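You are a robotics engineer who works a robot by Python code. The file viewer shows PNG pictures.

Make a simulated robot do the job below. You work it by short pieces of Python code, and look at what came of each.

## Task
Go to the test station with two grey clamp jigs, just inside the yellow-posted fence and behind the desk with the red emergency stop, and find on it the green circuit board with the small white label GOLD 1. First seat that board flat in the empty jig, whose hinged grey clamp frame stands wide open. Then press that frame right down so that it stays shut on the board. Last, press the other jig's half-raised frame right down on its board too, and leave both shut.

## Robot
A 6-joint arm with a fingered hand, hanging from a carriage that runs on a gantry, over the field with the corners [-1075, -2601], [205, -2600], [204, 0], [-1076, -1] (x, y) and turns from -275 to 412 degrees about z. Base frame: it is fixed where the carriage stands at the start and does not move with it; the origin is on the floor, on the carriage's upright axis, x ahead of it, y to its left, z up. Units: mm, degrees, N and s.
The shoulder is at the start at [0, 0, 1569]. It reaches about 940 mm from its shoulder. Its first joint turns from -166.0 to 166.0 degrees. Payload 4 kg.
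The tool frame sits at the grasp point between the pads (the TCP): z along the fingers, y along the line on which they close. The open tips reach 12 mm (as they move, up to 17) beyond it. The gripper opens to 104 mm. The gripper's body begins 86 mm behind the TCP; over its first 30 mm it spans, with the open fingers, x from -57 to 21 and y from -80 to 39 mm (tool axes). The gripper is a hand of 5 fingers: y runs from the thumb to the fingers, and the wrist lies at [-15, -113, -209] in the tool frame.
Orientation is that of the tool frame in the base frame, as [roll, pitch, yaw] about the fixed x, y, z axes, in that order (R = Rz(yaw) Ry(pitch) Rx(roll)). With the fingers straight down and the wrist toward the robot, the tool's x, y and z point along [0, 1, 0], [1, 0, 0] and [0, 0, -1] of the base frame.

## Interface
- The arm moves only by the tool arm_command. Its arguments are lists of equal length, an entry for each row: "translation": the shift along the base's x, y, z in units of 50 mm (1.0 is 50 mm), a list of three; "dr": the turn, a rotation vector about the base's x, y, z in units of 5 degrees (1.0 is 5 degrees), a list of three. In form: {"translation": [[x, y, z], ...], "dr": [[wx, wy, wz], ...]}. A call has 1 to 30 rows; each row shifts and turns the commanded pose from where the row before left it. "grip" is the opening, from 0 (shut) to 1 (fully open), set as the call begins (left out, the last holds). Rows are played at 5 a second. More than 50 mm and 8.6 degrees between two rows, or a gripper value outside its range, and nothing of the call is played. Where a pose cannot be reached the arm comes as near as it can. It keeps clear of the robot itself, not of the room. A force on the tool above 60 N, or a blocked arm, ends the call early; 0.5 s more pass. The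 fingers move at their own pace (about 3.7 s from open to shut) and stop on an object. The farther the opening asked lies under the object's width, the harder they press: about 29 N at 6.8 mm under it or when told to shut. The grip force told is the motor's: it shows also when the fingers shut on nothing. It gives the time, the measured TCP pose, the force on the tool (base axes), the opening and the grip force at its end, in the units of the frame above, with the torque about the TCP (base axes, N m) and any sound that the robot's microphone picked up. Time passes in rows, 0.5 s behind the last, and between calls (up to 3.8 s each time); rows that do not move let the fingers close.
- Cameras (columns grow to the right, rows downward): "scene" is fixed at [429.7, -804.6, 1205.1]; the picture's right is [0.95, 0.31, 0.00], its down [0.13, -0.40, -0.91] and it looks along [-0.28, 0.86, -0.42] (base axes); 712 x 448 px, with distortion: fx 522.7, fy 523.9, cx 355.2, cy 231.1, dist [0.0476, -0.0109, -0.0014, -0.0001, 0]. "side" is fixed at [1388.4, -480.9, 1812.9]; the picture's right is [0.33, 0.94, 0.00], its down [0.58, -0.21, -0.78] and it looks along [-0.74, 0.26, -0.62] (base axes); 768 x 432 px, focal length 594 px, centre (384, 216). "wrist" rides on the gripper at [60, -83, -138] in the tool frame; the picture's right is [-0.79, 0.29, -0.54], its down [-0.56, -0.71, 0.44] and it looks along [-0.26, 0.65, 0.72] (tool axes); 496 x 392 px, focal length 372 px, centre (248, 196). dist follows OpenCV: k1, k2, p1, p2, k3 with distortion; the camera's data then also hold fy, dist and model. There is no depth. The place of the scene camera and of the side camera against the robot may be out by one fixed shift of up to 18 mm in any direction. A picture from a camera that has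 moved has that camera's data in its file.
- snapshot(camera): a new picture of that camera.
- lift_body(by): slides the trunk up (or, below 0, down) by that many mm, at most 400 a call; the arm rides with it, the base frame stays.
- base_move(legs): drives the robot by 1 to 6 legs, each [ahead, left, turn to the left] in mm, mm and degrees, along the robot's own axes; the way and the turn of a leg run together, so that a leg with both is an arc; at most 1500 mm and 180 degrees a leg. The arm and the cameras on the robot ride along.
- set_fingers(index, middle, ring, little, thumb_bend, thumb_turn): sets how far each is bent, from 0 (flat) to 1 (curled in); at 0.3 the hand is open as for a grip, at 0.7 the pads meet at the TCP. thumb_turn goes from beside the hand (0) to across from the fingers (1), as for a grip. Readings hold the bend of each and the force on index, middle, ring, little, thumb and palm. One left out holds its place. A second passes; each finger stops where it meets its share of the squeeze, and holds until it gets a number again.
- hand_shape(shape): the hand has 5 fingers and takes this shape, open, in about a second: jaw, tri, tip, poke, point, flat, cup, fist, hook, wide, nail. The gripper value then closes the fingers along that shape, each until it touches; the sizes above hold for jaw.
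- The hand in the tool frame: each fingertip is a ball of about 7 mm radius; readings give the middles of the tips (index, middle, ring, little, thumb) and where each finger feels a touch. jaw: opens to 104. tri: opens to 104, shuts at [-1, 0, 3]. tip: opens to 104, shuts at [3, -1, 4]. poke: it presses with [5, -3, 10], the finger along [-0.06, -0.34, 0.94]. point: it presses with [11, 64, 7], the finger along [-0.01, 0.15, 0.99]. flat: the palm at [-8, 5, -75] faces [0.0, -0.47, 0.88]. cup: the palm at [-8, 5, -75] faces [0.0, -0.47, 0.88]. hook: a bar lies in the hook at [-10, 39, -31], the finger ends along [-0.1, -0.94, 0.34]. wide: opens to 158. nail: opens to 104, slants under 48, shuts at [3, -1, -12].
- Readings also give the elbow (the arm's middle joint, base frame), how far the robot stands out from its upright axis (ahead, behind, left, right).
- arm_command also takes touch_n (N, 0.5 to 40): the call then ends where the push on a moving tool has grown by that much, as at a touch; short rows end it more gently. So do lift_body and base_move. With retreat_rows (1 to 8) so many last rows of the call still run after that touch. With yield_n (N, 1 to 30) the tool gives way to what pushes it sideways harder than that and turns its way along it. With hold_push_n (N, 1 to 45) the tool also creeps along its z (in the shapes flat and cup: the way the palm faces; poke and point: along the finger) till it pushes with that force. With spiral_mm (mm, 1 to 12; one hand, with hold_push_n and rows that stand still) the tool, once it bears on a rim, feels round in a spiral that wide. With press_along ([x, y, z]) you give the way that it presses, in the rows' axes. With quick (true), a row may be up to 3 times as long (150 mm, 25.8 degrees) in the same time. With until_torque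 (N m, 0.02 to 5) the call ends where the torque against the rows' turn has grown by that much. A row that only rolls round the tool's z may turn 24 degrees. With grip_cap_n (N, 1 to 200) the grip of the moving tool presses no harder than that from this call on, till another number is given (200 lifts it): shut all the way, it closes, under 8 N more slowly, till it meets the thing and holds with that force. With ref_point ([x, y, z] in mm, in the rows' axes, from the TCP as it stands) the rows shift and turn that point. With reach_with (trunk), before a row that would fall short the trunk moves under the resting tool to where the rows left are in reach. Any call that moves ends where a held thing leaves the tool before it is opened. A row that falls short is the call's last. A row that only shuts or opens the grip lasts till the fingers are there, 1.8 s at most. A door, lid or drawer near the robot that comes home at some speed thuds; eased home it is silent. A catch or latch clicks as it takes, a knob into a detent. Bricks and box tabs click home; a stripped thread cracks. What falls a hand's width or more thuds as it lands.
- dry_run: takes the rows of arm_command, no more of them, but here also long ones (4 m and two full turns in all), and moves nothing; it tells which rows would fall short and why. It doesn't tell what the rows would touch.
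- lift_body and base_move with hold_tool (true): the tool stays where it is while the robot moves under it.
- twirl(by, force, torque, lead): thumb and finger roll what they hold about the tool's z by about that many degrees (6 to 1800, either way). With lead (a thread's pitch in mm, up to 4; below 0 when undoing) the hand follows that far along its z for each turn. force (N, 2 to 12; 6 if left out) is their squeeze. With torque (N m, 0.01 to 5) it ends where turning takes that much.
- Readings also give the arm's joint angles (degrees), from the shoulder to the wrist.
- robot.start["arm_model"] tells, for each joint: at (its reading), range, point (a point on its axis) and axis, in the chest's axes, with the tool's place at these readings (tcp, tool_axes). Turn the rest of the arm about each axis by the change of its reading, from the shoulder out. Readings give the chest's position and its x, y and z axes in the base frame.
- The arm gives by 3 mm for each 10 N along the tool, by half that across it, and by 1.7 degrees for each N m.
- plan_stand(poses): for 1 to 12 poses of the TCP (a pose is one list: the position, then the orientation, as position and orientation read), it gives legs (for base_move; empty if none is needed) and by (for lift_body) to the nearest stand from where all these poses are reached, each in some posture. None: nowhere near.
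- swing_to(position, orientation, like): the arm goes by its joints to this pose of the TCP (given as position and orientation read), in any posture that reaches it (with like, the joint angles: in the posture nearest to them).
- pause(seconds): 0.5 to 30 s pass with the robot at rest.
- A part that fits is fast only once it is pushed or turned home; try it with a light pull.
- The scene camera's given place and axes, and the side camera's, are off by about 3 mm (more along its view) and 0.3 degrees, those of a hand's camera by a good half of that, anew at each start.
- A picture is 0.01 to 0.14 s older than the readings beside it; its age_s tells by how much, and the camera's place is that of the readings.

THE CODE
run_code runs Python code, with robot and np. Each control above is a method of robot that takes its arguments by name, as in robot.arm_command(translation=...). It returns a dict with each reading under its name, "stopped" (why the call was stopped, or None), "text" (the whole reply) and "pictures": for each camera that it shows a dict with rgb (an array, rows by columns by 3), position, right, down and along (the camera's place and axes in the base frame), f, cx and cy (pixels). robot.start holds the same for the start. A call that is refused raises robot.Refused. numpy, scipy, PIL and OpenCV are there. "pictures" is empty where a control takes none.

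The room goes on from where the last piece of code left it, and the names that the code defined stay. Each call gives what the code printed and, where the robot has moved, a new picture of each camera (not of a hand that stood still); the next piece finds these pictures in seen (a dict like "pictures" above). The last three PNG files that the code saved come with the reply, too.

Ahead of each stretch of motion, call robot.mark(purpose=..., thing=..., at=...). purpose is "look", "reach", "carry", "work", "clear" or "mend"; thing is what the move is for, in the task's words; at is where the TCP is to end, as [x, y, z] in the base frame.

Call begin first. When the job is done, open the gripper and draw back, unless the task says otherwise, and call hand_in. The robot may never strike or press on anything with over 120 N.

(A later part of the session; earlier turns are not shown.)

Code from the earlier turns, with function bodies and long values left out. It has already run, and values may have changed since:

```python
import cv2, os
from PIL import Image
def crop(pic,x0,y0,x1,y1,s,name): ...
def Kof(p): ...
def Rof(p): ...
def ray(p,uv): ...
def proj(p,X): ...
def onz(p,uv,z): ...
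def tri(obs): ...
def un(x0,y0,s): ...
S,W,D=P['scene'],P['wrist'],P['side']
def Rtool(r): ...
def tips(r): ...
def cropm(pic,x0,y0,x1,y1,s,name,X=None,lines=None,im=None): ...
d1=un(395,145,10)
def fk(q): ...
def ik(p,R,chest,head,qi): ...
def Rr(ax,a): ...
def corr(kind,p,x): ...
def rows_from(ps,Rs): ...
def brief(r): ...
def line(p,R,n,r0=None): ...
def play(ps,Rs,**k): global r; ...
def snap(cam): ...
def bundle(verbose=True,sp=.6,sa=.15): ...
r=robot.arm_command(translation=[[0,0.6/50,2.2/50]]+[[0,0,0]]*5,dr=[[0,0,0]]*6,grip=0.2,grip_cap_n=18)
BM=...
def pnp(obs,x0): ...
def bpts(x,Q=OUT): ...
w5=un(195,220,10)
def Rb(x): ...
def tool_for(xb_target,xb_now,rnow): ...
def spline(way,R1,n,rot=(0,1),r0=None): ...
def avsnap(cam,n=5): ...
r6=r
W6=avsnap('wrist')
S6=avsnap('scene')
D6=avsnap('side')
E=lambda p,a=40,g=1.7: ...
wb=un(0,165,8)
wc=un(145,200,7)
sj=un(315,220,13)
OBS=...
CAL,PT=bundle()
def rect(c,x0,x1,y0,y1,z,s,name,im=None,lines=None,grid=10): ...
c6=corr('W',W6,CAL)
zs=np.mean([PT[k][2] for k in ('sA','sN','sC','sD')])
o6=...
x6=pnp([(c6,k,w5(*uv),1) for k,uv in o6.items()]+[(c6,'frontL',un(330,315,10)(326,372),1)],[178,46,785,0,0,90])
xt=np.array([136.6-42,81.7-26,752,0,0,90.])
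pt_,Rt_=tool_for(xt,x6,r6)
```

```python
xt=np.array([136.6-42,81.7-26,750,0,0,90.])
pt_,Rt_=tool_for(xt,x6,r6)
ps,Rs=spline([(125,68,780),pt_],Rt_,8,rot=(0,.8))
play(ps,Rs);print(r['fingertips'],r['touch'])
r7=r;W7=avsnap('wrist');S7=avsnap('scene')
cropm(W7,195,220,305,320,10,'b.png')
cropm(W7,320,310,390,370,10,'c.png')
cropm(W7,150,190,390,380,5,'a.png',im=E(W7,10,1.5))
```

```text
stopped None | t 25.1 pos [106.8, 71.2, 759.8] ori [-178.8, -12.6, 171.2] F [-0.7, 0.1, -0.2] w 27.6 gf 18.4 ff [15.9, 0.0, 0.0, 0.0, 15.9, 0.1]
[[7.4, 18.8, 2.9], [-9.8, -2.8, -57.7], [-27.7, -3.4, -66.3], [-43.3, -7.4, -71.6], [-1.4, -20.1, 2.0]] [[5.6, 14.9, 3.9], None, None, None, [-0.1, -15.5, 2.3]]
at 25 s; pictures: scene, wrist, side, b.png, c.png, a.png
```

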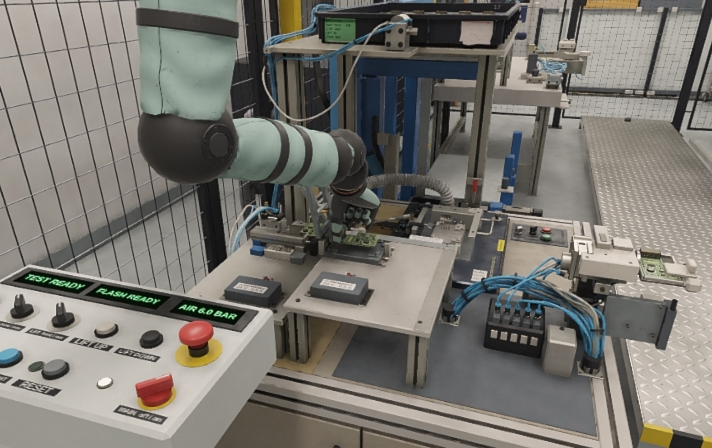

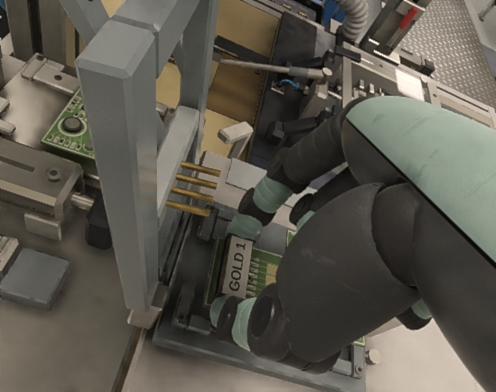

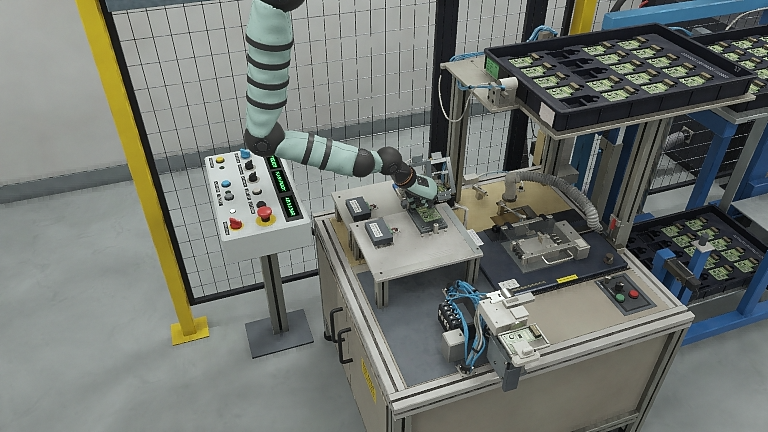

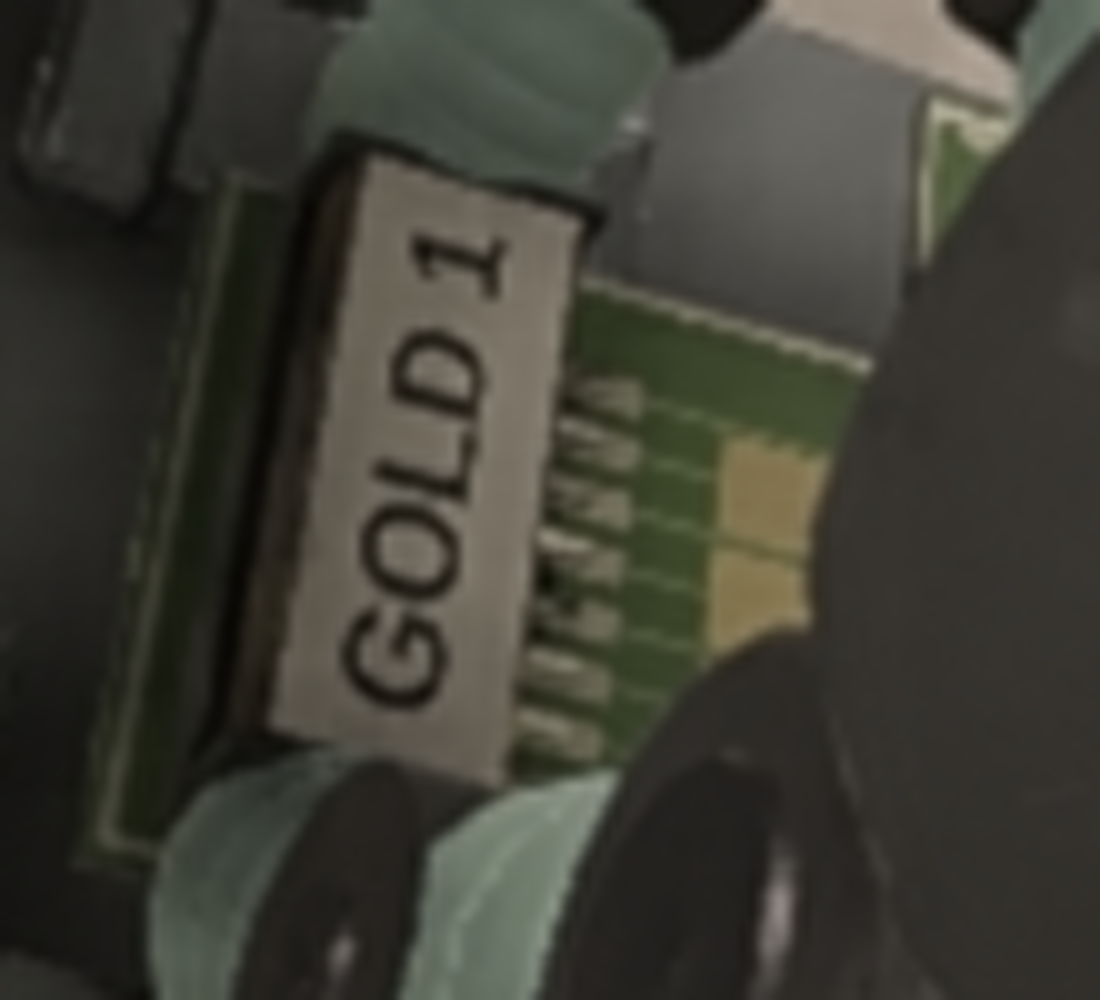

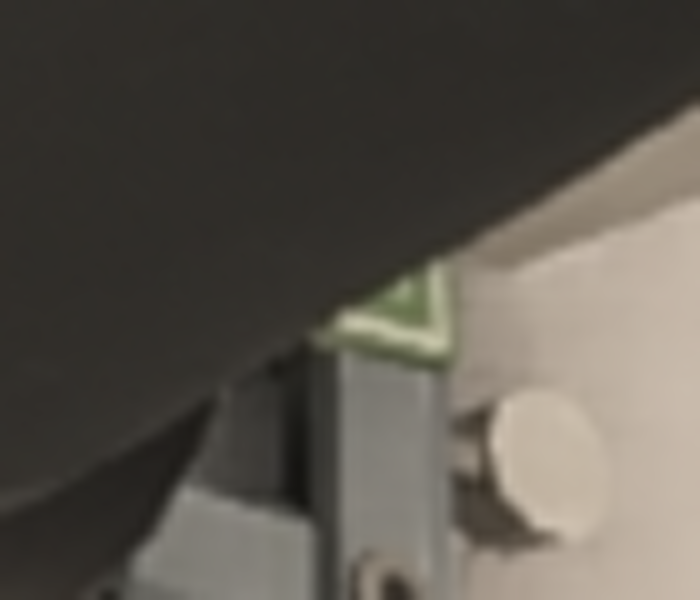

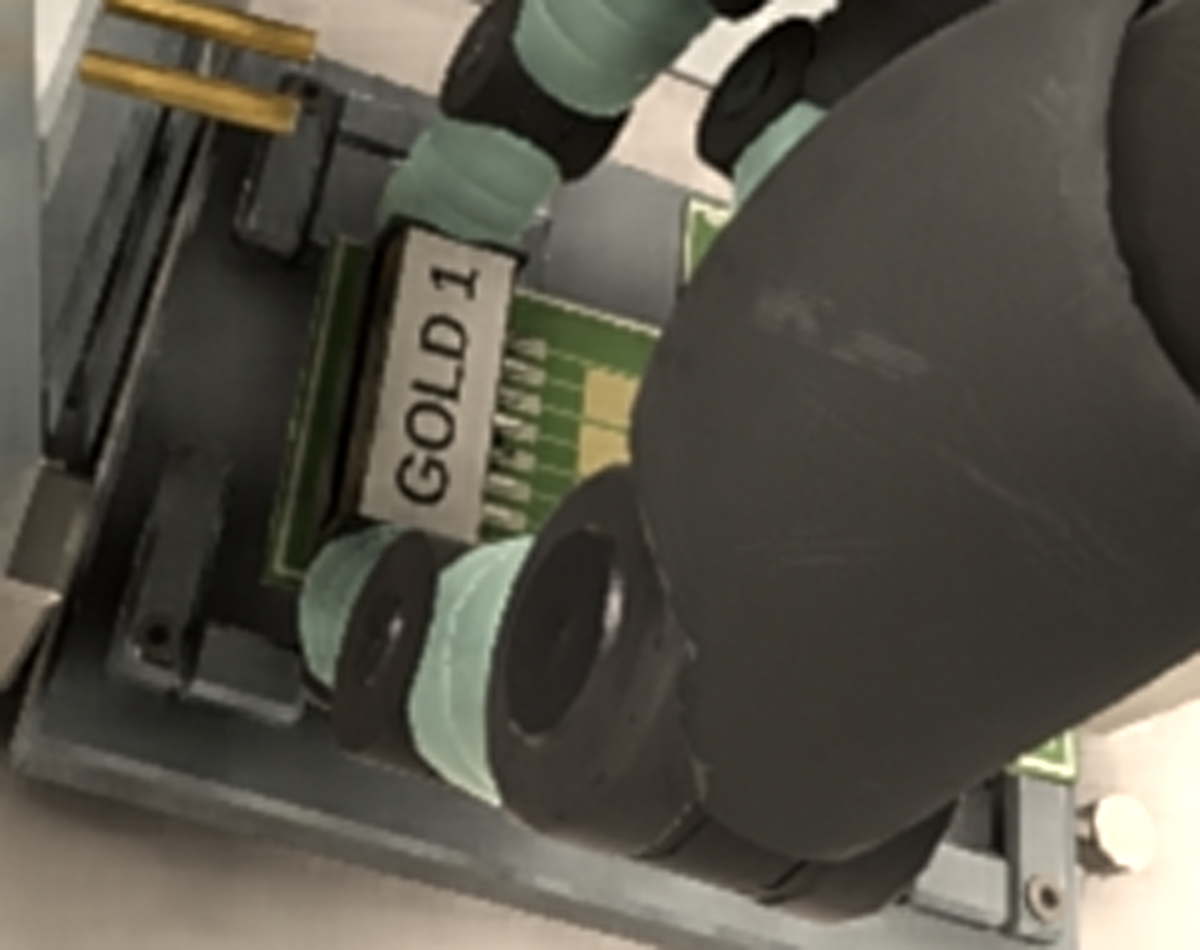

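```python
wa=un(150,190,5);wd=un(320,310,10)
OBS+=[('W',W7,'sA',wa(156,635),.5),('W',W7,'sB',wa(304,90),.6),('W',W7,'sD',wa(1044,898),.4),('W',W7,'knob',wd(552,464),.4)]
CAL,PT=bundle(False)
for k in ('sA','sB','sC','sD','sN','knob'): print(k,PT[k])
c7=corr('W',W7,CAL)
for k,uv in {'sA':wa(156,635),'sB':wa(304,90),'sD':wa(1044,898)}.items(): print(k,onz(c7,uv,PT[k][2]))
o7={'backL':(89,851),'backR':(224,169),'tabR':(924,95),'labBR':(368,155),'labFR':(584,214),'labBL':(269,728),'labFL':(502,786)}
x7=pnp([(c7,k,w5(*uv),1) for k,uv in o7.items()]+[(c7,'frontL',wd(453,358),1)],[95,55,750,0,0,90])
print(bpts(x7))
zs=np.mean([PT[k][2] for k in ('sA','sB','sD')]);print(zs)
rect(c7,70,210,30,140,zs-1,8,'a.png',im=255*(W7['rgb']/160).clip(0,1)**.7,lines=[bpts(x7)])
cropm(corr('S',S7,CAL),315,215,405,275,12,'b.png',lines=[bpts(x7)])
cropm(W7,0,0,260,340,3,'c.png')
```

```text
sA [ 89.44  50.26 739.61]
sB [ 89.16 113.05 739.24]
sC [183.91 112.6  739.94]
sD [184.04  50.25 738.28]
sN [106.92 101.98 739.23]
knob [198.11  59.45 732.11]
sA [ 89.98  50.87 739.61]
sB [ 89.6  113.63 739.24]
sD [184.77  50.79 738.28]
pose [ 97.01  55.27 749.62  -0.15  -1.05  92.77] res [-0.25  0.49  0.08 -0.8   0.35  0.53  0.13  0.05 -0.53  0.31  0.17 -0.22  0.09 -0.04  0.01 -0.3 ]
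[[ 97.01  55.27 749.62]
 [ 95.27  91.22 750.27]
 [133.22  93.06 750.38]
 [132.45 109.04 750.67]
 [178.4  111.26 750.79]
 [180.91  59.33 749.84]
 [ 97.01  55.27 749.62]]
739.0413393079801
at 25 s; pictures: a.png, b.png, c.png
```

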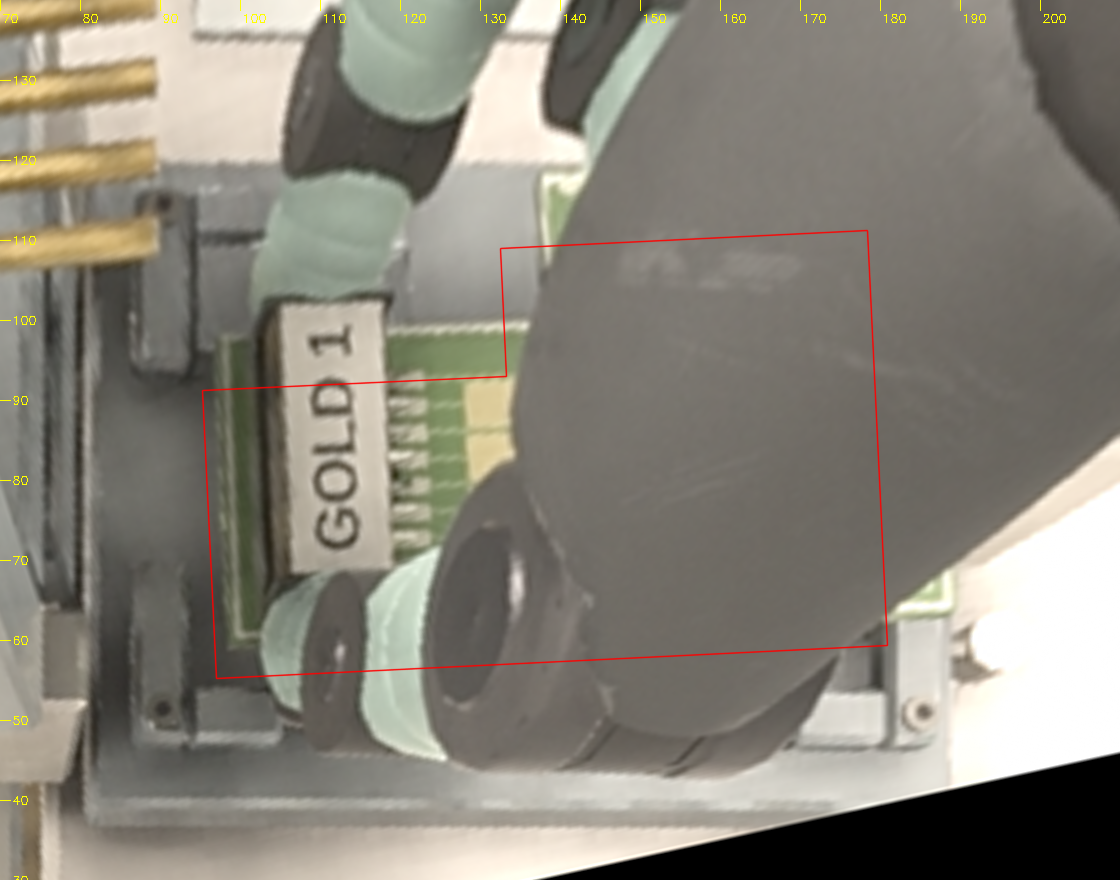

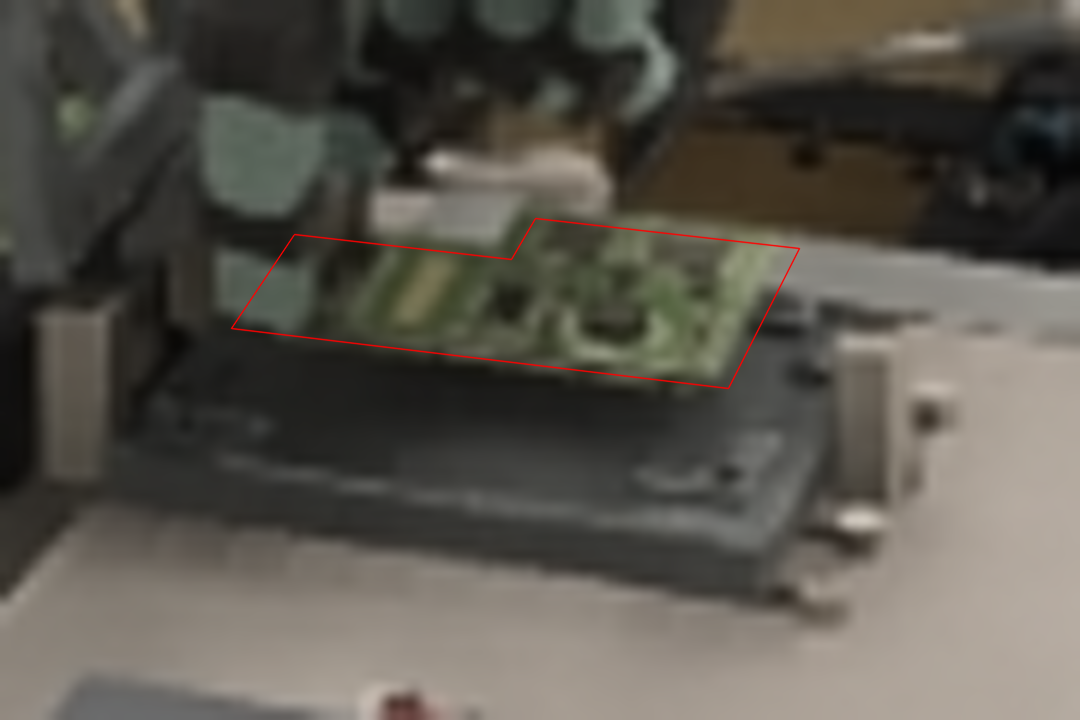

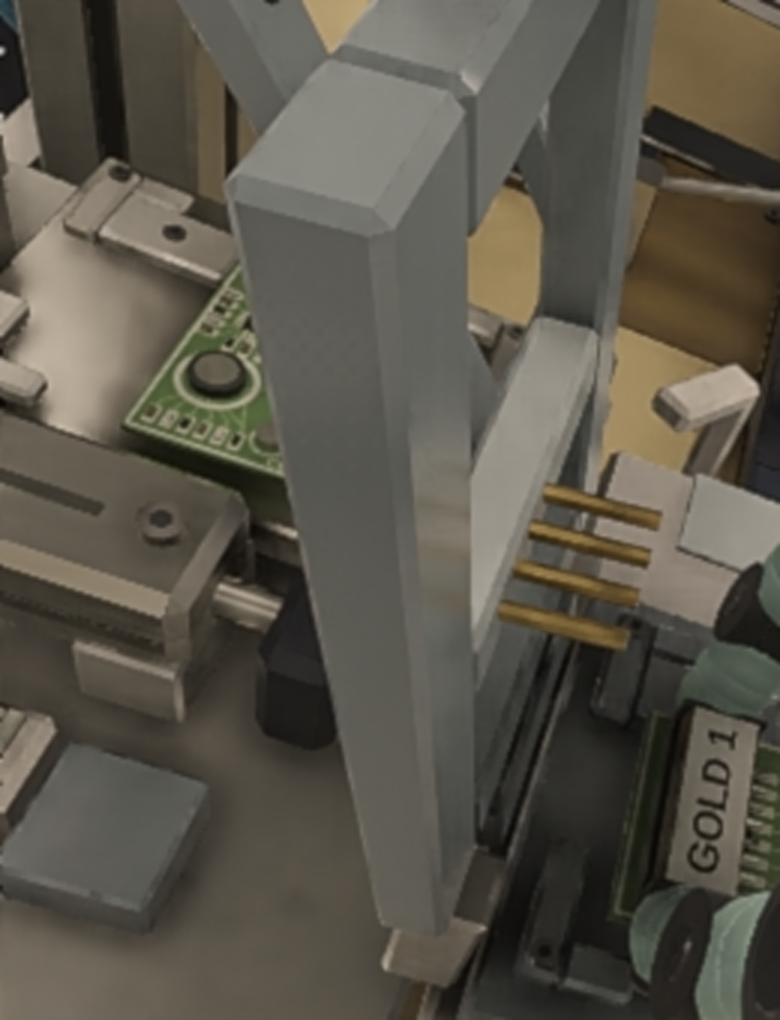

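```python
OBS[:]=[o for o in OBS if not (o[1] is W7 and isinstance(o[2],str) and o[2]=='knob')]
OBS+=[('W',W7,'knob2',wd(552,464),.4),('S',S,'knob2',sj(932,497),.7),('D',D,'knob2',d1(351,882),.7)]
CAL,PT=bundle(False);print(CAL)
for k in ('sA','sB','sC','sD','sN','knob','knob2'): print(k,PT[k])
c7=corr('W',W7,CAL);c6=corr('W',W6,CAL)
for k,uv in {'sA':wa(156,635),'sB':wa(304,90),'sD':wa(1044,898)}.items(): print(k,onz(c7,uv,PT[k][2]))
x7=pnp([(c7,k,w5(*uv),1) for k,uv in o7.items()]+[(c7,'frontL',wd(453,358),1)],[95,55,750,0,0,90])
print(bpts(x7))
zs=np.mean([PT[k][2] for k in ('sA','sB','sD')]);print(zs)
rect(c7,70,210,30,140,zs-1,8,'a.png',im=255*(W7['rgb']/160).clip(0,1)**.7,lines=[bpts(x7)])
cropm(corr('S',S7,CAL),315,215,405,275,12,'b.png',[PT[k] for k in ('sA','sC','sD')],lines=[bpts(x7)])
```

```text
[-6.21 -6.34  3.5  -1.15  0.39  0.11  0.05 -0.03  0.05  0.48  0.01 -3.6   0.08  0.05 -0.18 -0.95  0.82 -0.37  0.06  0.03  0.07]
sA [ 89.71  50.52 740.01]
sB [ 89.34 113.49 739.21]
sC [184.16 112.93 739.71]
sD [184.11  50.57 739.03]
sN [107.07 102.41 738.97]
knob [202.44  40.2  727.52]
knob2 [202.61  63.78 727.57]
sA [ 90.08  50.94 740.01]
sB [ 89.72 113.88 739.21]
sD [184.5   50.83 739.03]
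pose [ 97.15  55.45 749.69  -0.19  -1.05  92.81] res [-0.25  0.49  0.08 -0.8   0.35  0.53  0.13  0.05 -0.53  0.31  0.17 -0.22  0.09 -0.04  0.01 -0.3 ]
[[ 97.15  55.45 749.69]
 [ 95.38  91.4  750.35]
 [133.34  93.27 750.47]
 [132.55 109.24 750.77]
 [178.5  111.5  750.92]
 [181.05  59.57 749.97]
 [ 97.15  55.45 749.69]]
739.4149856143622
at 25 s; pictures: a.png, b.png
```

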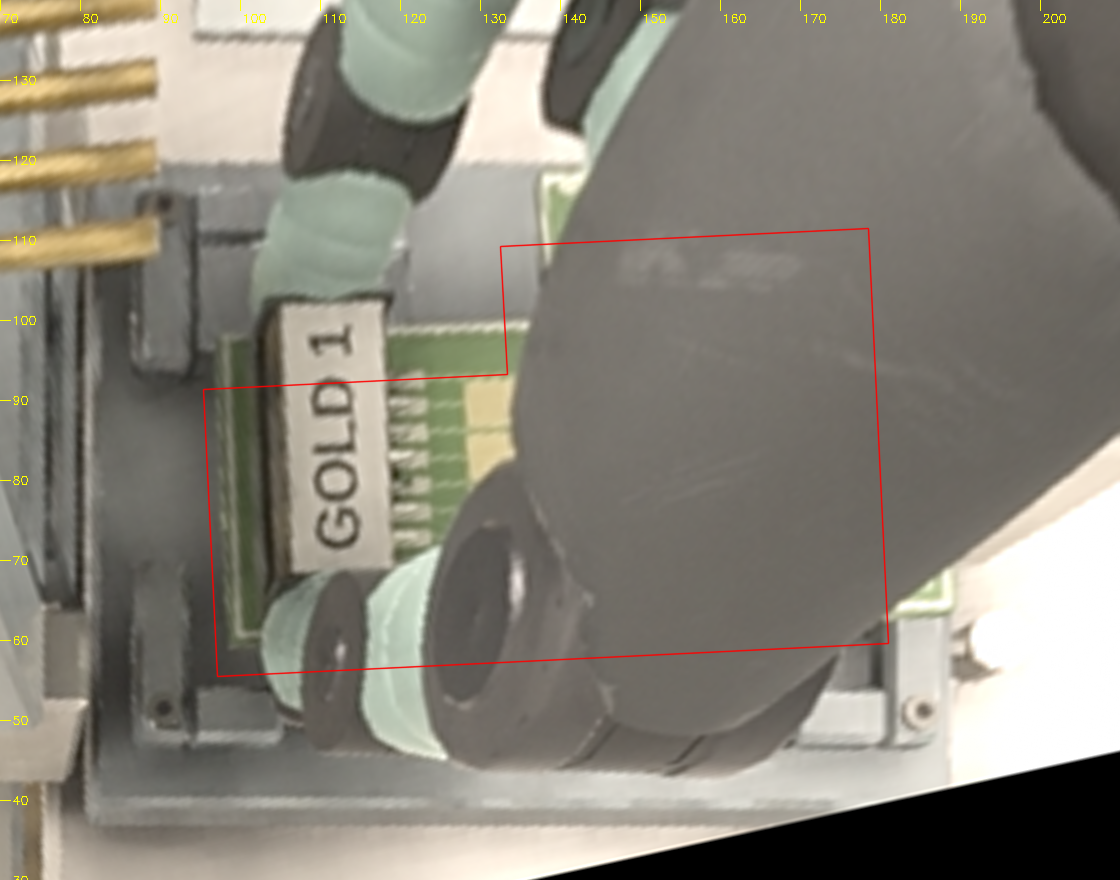

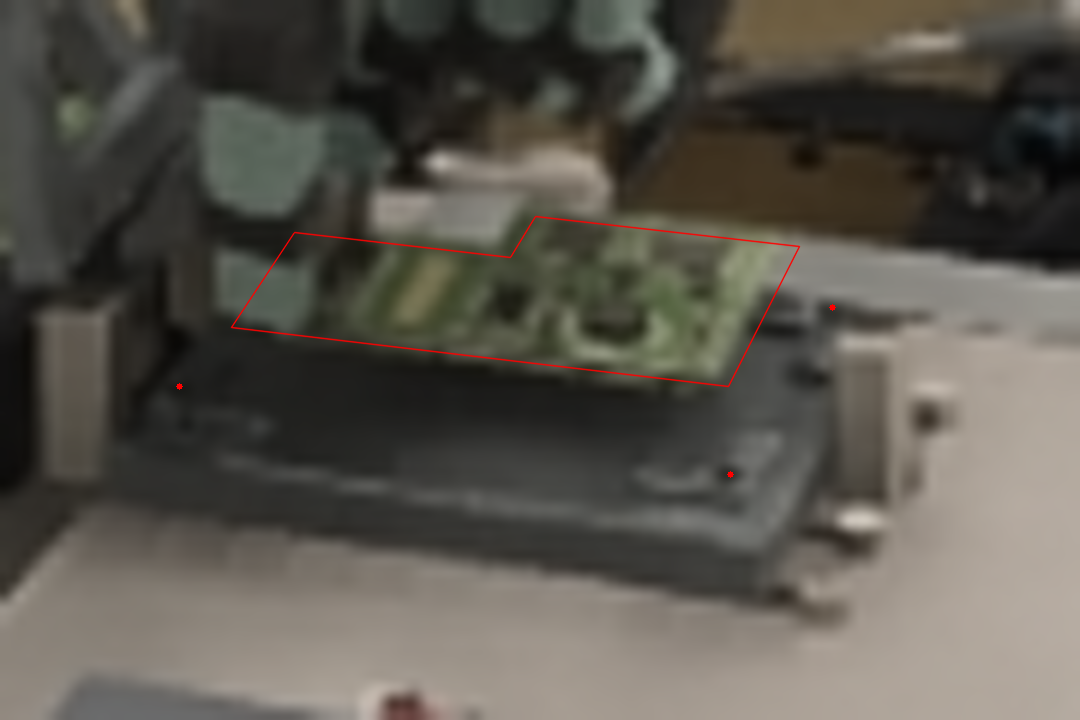

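```python
BM.update({'backL':(0.35,-.35,0),'backR':(35.4,-.35,0),'notch':(35.4,-38.1,0),'tabR':(51.65,-38.1,0),'frontR':(51.65,-83.65,0),'frontL':(0.35,-83.65,0),
'labBL':(3.8,-5,10.9),'labBR':(32.1,-5,10.9),'labFL':(3.8,-15.7,10.9),'labFR':(32.1,-15.7,10.9)})
x7=pnp([(c7,k,w5(*uv),1) for k,uv in o7.items()]+[(c7,'frontL',wd(451,357),1)],[95,55,750,0,0,90])
print('centre',bpts(x7,np.array([[26,-42,0.]])))
xt=np.array([137.2-42,82.3-26,744,0,0,90.])
pt_,Rt_=tool_for(xt,x7,r7);print(pt_-r7['position'])
ps,Rs=line(pt_,Rt_,4)
play(ps,Rs);print(r['fingertips'],r['touch'])
r8=r;W8=avsnap('wrist');S8=avsnap('scene')
G=lambda p:255*(p['rgb']/170).clip(0,1)**.7
cropm(W8,195,220,305,320,10,'b.png',im=G(W8))
cropm(W8,325,320,395,385,10,'c.png')
cropm(W8,160,190,400,380,5,'a.png',im=G(W8))
```

```text
pose [ 96.34  54.45 751.84   0.25  -1.16  92.86] res [-0.33  0.08 -0.19 -0.4   0.44  0.44  0.18 -0.07 -0.45  0.27  0.21 -0.11  0.16  0.13  0.01 -0.31]
centre [[136.99  82.52 752.18]]
[-0.35  1.46 -8.12]
stopped None | t 26.3 pos [107.0, 72.8, 751.1] ori [-177.6, -12.1, 167.9] F [-0.3, -0.4, 0.7] w 27.5 gf 18.2 ff [16.0, 0.1, 0.0, 0.1, 16.1, 0.1]
[[7.4, 18.8, 2.9], [-9.8, -2.8, -57.7], [-27.7, -3.4, -66.3], [-43.3, -7.4, -71.6], [0.3, -20.5, 2.6]] [[7.1, 15.5, 3.9], None, None, None, [0.8, -15.6, 1.9]]
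at 26 s; pictures: scene, wrist, side, b.png, c.png, a.png
```

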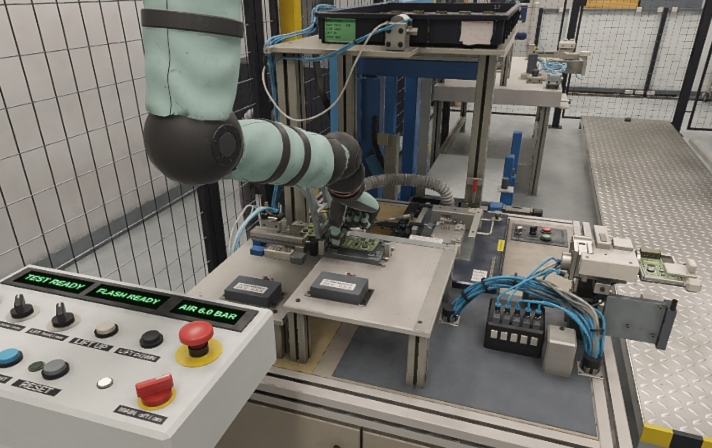

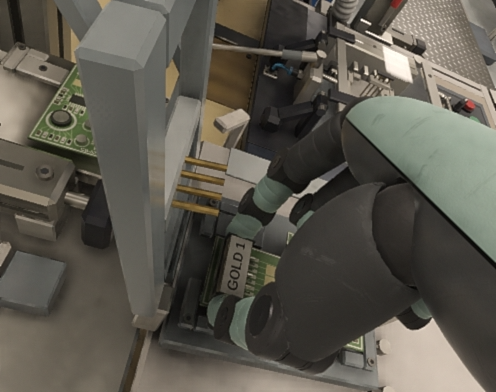

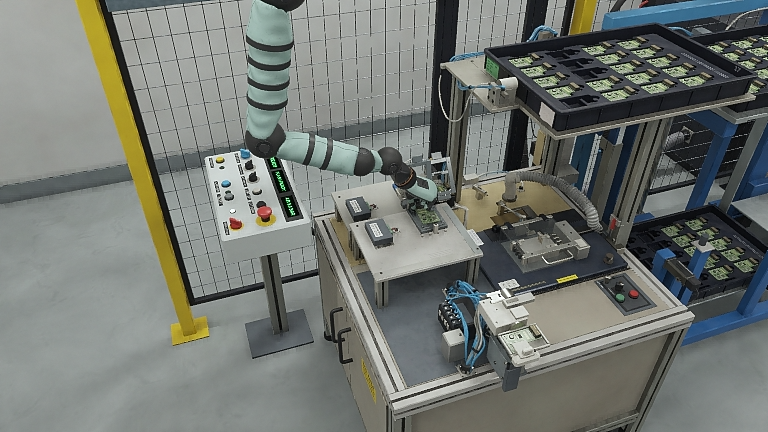

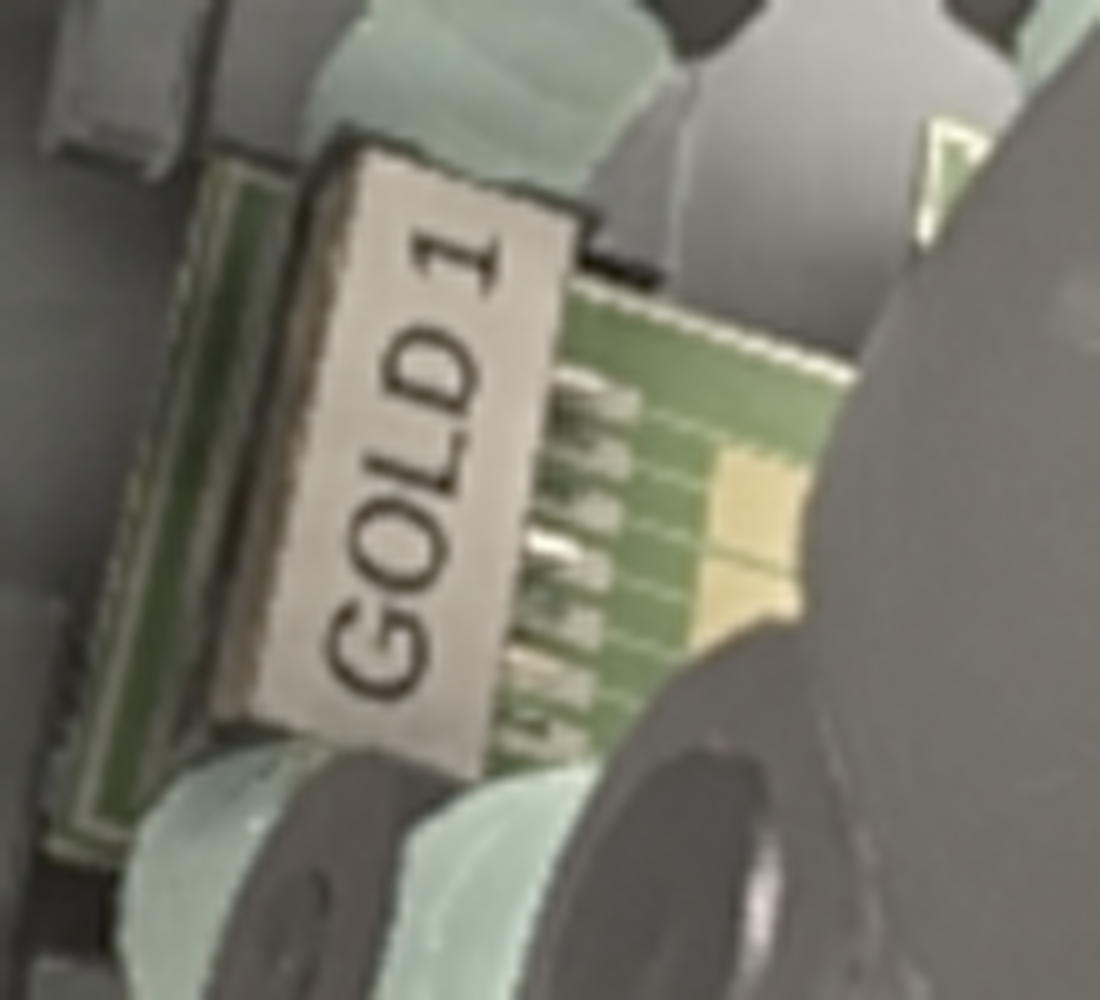

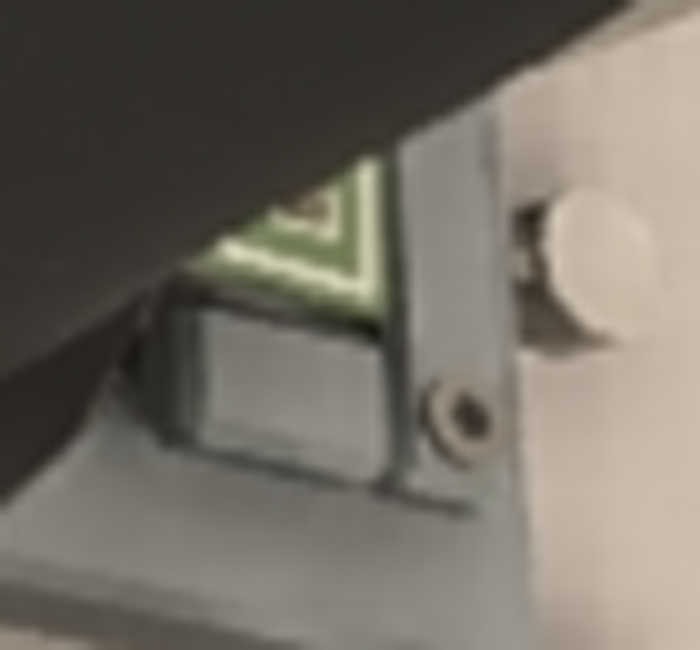

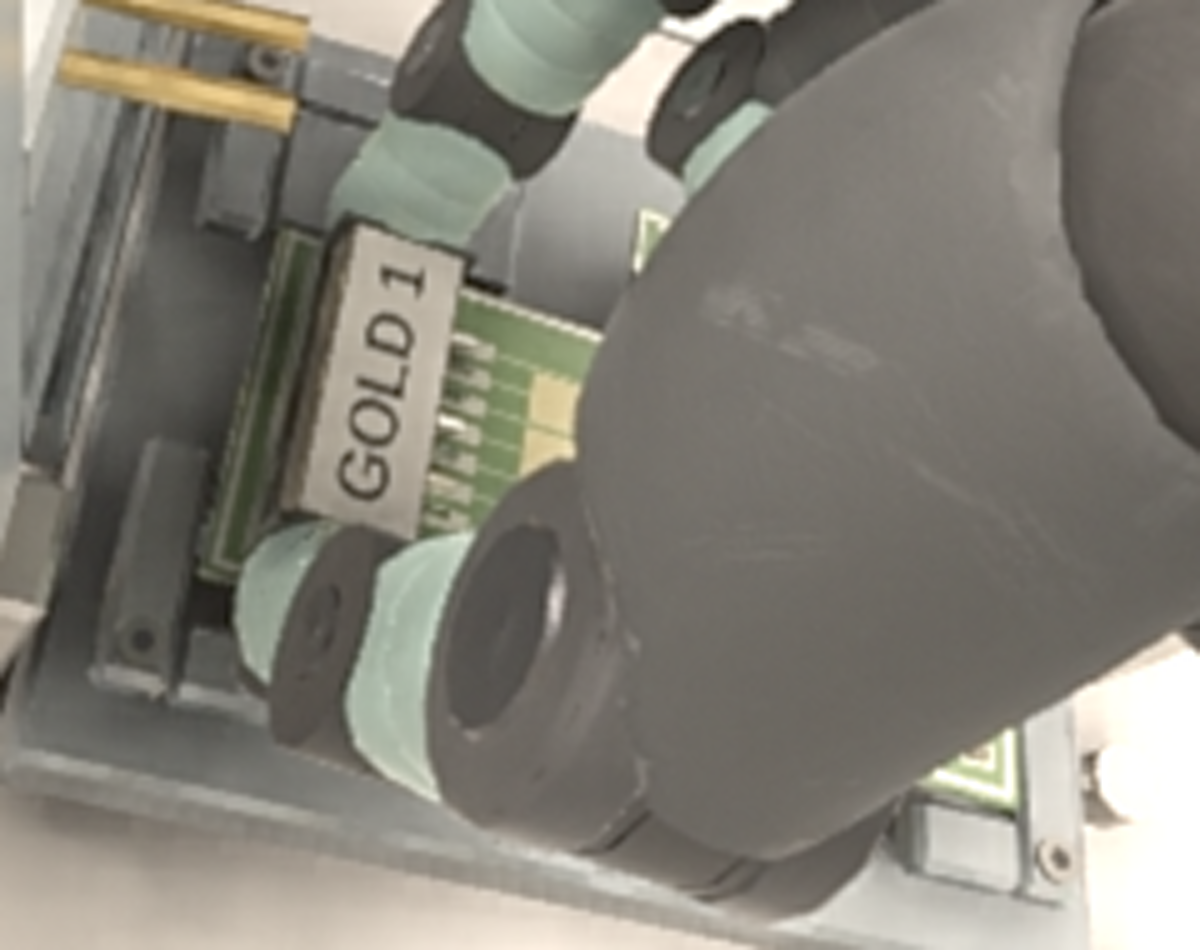

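```python
wa8=un(160,190,5);wd8=un(325,320,10)
c8=corr('W',W8,CAL)
for k,uv in {'sA':wa8(141,640),'sB':wa8(268,62),'sD':wd8(468,420)}.items(): print(k,onz(c8,uv,739.4))
o8={'backL':(69,834),'backR':(222,160),'tabR':(927,116),'labBR':(366,148),'labFR':(580,215),'labBL':(248,712),'labFL':(481,779)}
x8=pnp([(c8,k,w5(*uv),1) for k,uv in o8.items()]+[(c8,'frontL',wd8(379,313),1)],[95,55,750,0,0,90])
print(bpts(x8))
for i in range(6):
    r=robot.pause(seconds=0.5);print(r['t'],r['fingertips'][4],r['fingertips'][0],r['bend'],r['finger forces'],r['position'],r.get('mean force'))
```

```text
sA [ 87.71  50.55 739.4 ]
sB [ 87.87 113.44 739.4 ]
sD [182.43  50.24 739.4 ]
pose [ 90.49  55.76 745.63   0.86   0.75  87.9 ] res [-0.86  0.07 -0.09 -0.25  0.44  0.59  0.32 -0.14 -0.26  0.22  0.29 -0.12  0.19  0.2   0.03 -0.54]
[[ 90.49  55.76 745.63]
 [ 91.81  91.73 745.16]
 [129.78  90.33 744.59]
 [130.37 106.32 744.38]
 [176.33 104.62 743.69]
 [174.42  52.66 744.37]
 [ 90.49  55.76 745.63]]
26.8 [0.3, -20.5, 2.6] [7.4, 18.8, 2.9] [0.61, 1.0, 1.0, 1.0, 0.59, 1.0] [16.0, 0.1, 0.0, 0.1, 16.0, 0.0] [107.0, 73.0, 751.3] [-0.11, 0.15, -0.13]
27.3 [0.3, -20.5, 2.6] [7.4, 18.8, 2.9] [0.61, 1.0, 1.0, 1.0, 0.59, 1.0] [16.0, 0.1, 0.0, 0.1, 16.1, 0.1] [107.0, 73.0, 751.3] [0.43, -0.23, -0.32]
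27.8 [0.3, -20.5, 2.6] [7.4, 18.8, 2.9] [0.61, 1.0, 1.0, 1.0, 0.59, 1.0] [16.1, 0.0, 0.0, 0.0, 16.0, 0.0] [107.0, 73.0, 751.3] [0.02, 0.35, 0.06]
28.3 [0.3, -20.5, 2.6] [7.4, 18.8, 2.9] [0.61, 1.0, 1.0, 1.0, 0.59, 1.0] [16.2, 0.0, 0.1, 0.0, 16.0, 0.0] [107.0, 73.0, 751.3] [0.01, 0.22, -0.03]
28.8 [0.3, -20.5, 2.6] [7.4, 18.8, 2.9] [0.61, 1.0, 1.0, 1.0, 0.59, 1.0] [16.1, 0.0, 0.1, 0.0, 16.1, 0.0] [107.0, 73.0, 751.3] [0.32, -0.03, -0.65]
29.3 [0.3, -20.5, 2.6] [7.4, 18.8, 2.9] [0.61, 1.0, 1.0, 1.0, 0.59, 1.0] [16.0, 0.0, 0.1, 0.0, 16.1, 0.1] [107.0, 73.0, 751.3] [-0.02, 0.0, -0.19]
at 29 s; pictures: scene, wrist, side
```

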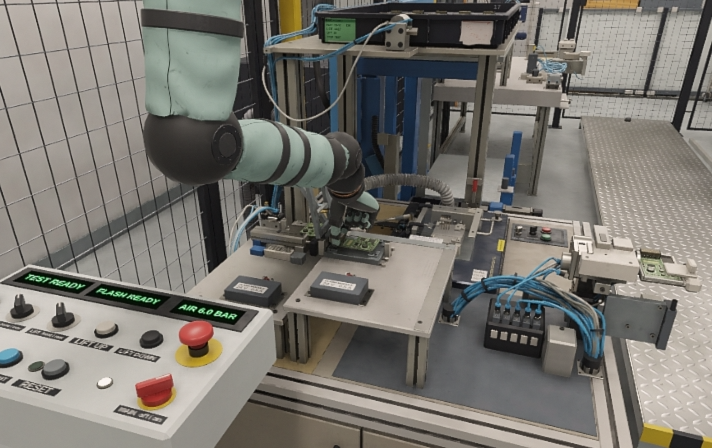

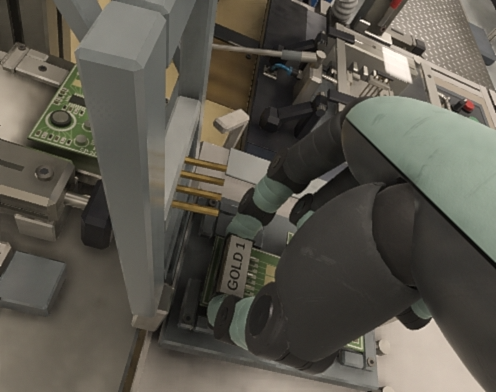

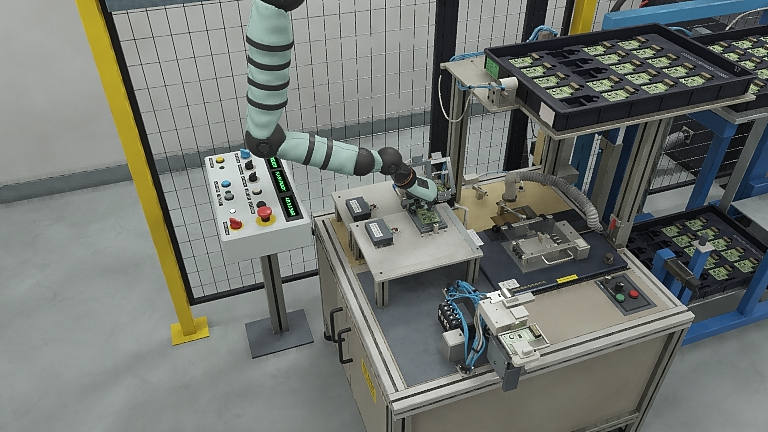

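```python
xt=np.array([135.1-42,81.9-26,742,0.3,0.3,89.8])
pt_,Rt_=tool_for(xt,x8,r);print(pt_-r['position'])
ps,Rs=line(pt_,Rt_,5)
play(ps,Rs,touch_n=2.5);print(r['fingertips'],r['touch'])
def look():
    w=avsnap('wrist')
    cropm(w,195,220,305,320,10,'b.png',im=G(w))
    cropm(w,325,320,395,385,10,'c.png')
    cropm(w,160,190,400,380,5,'a.png',im=G(w))
    return w
r9=r;W9=look()
```

```text
[ 1.97  0.63 -3.33]
stopped None | t 30.8 pos [109.2, 74.5, 748.5] ori [-177.8, -11.7, 169.9] F [-0.5, -0.9, -0.2] w 27.5 gf 17.5 ff [16.0, 0.1, 0.1, 0.0, 16.1, 0.0]
[[7.4, 18.8, 2.9], [-9.8, -2.8, -57.7], [-27.7, -3.4, -66.3], [-43.3, -7.4, -71.6], [0.3, -20.5, 2.6]] [[7.1, 14.6, 3.5], None, None, None, [0.9, -16.3, 1.4]]
at 31 s; pictures: scene, wrist, side, b.png, c.png, a.png
```

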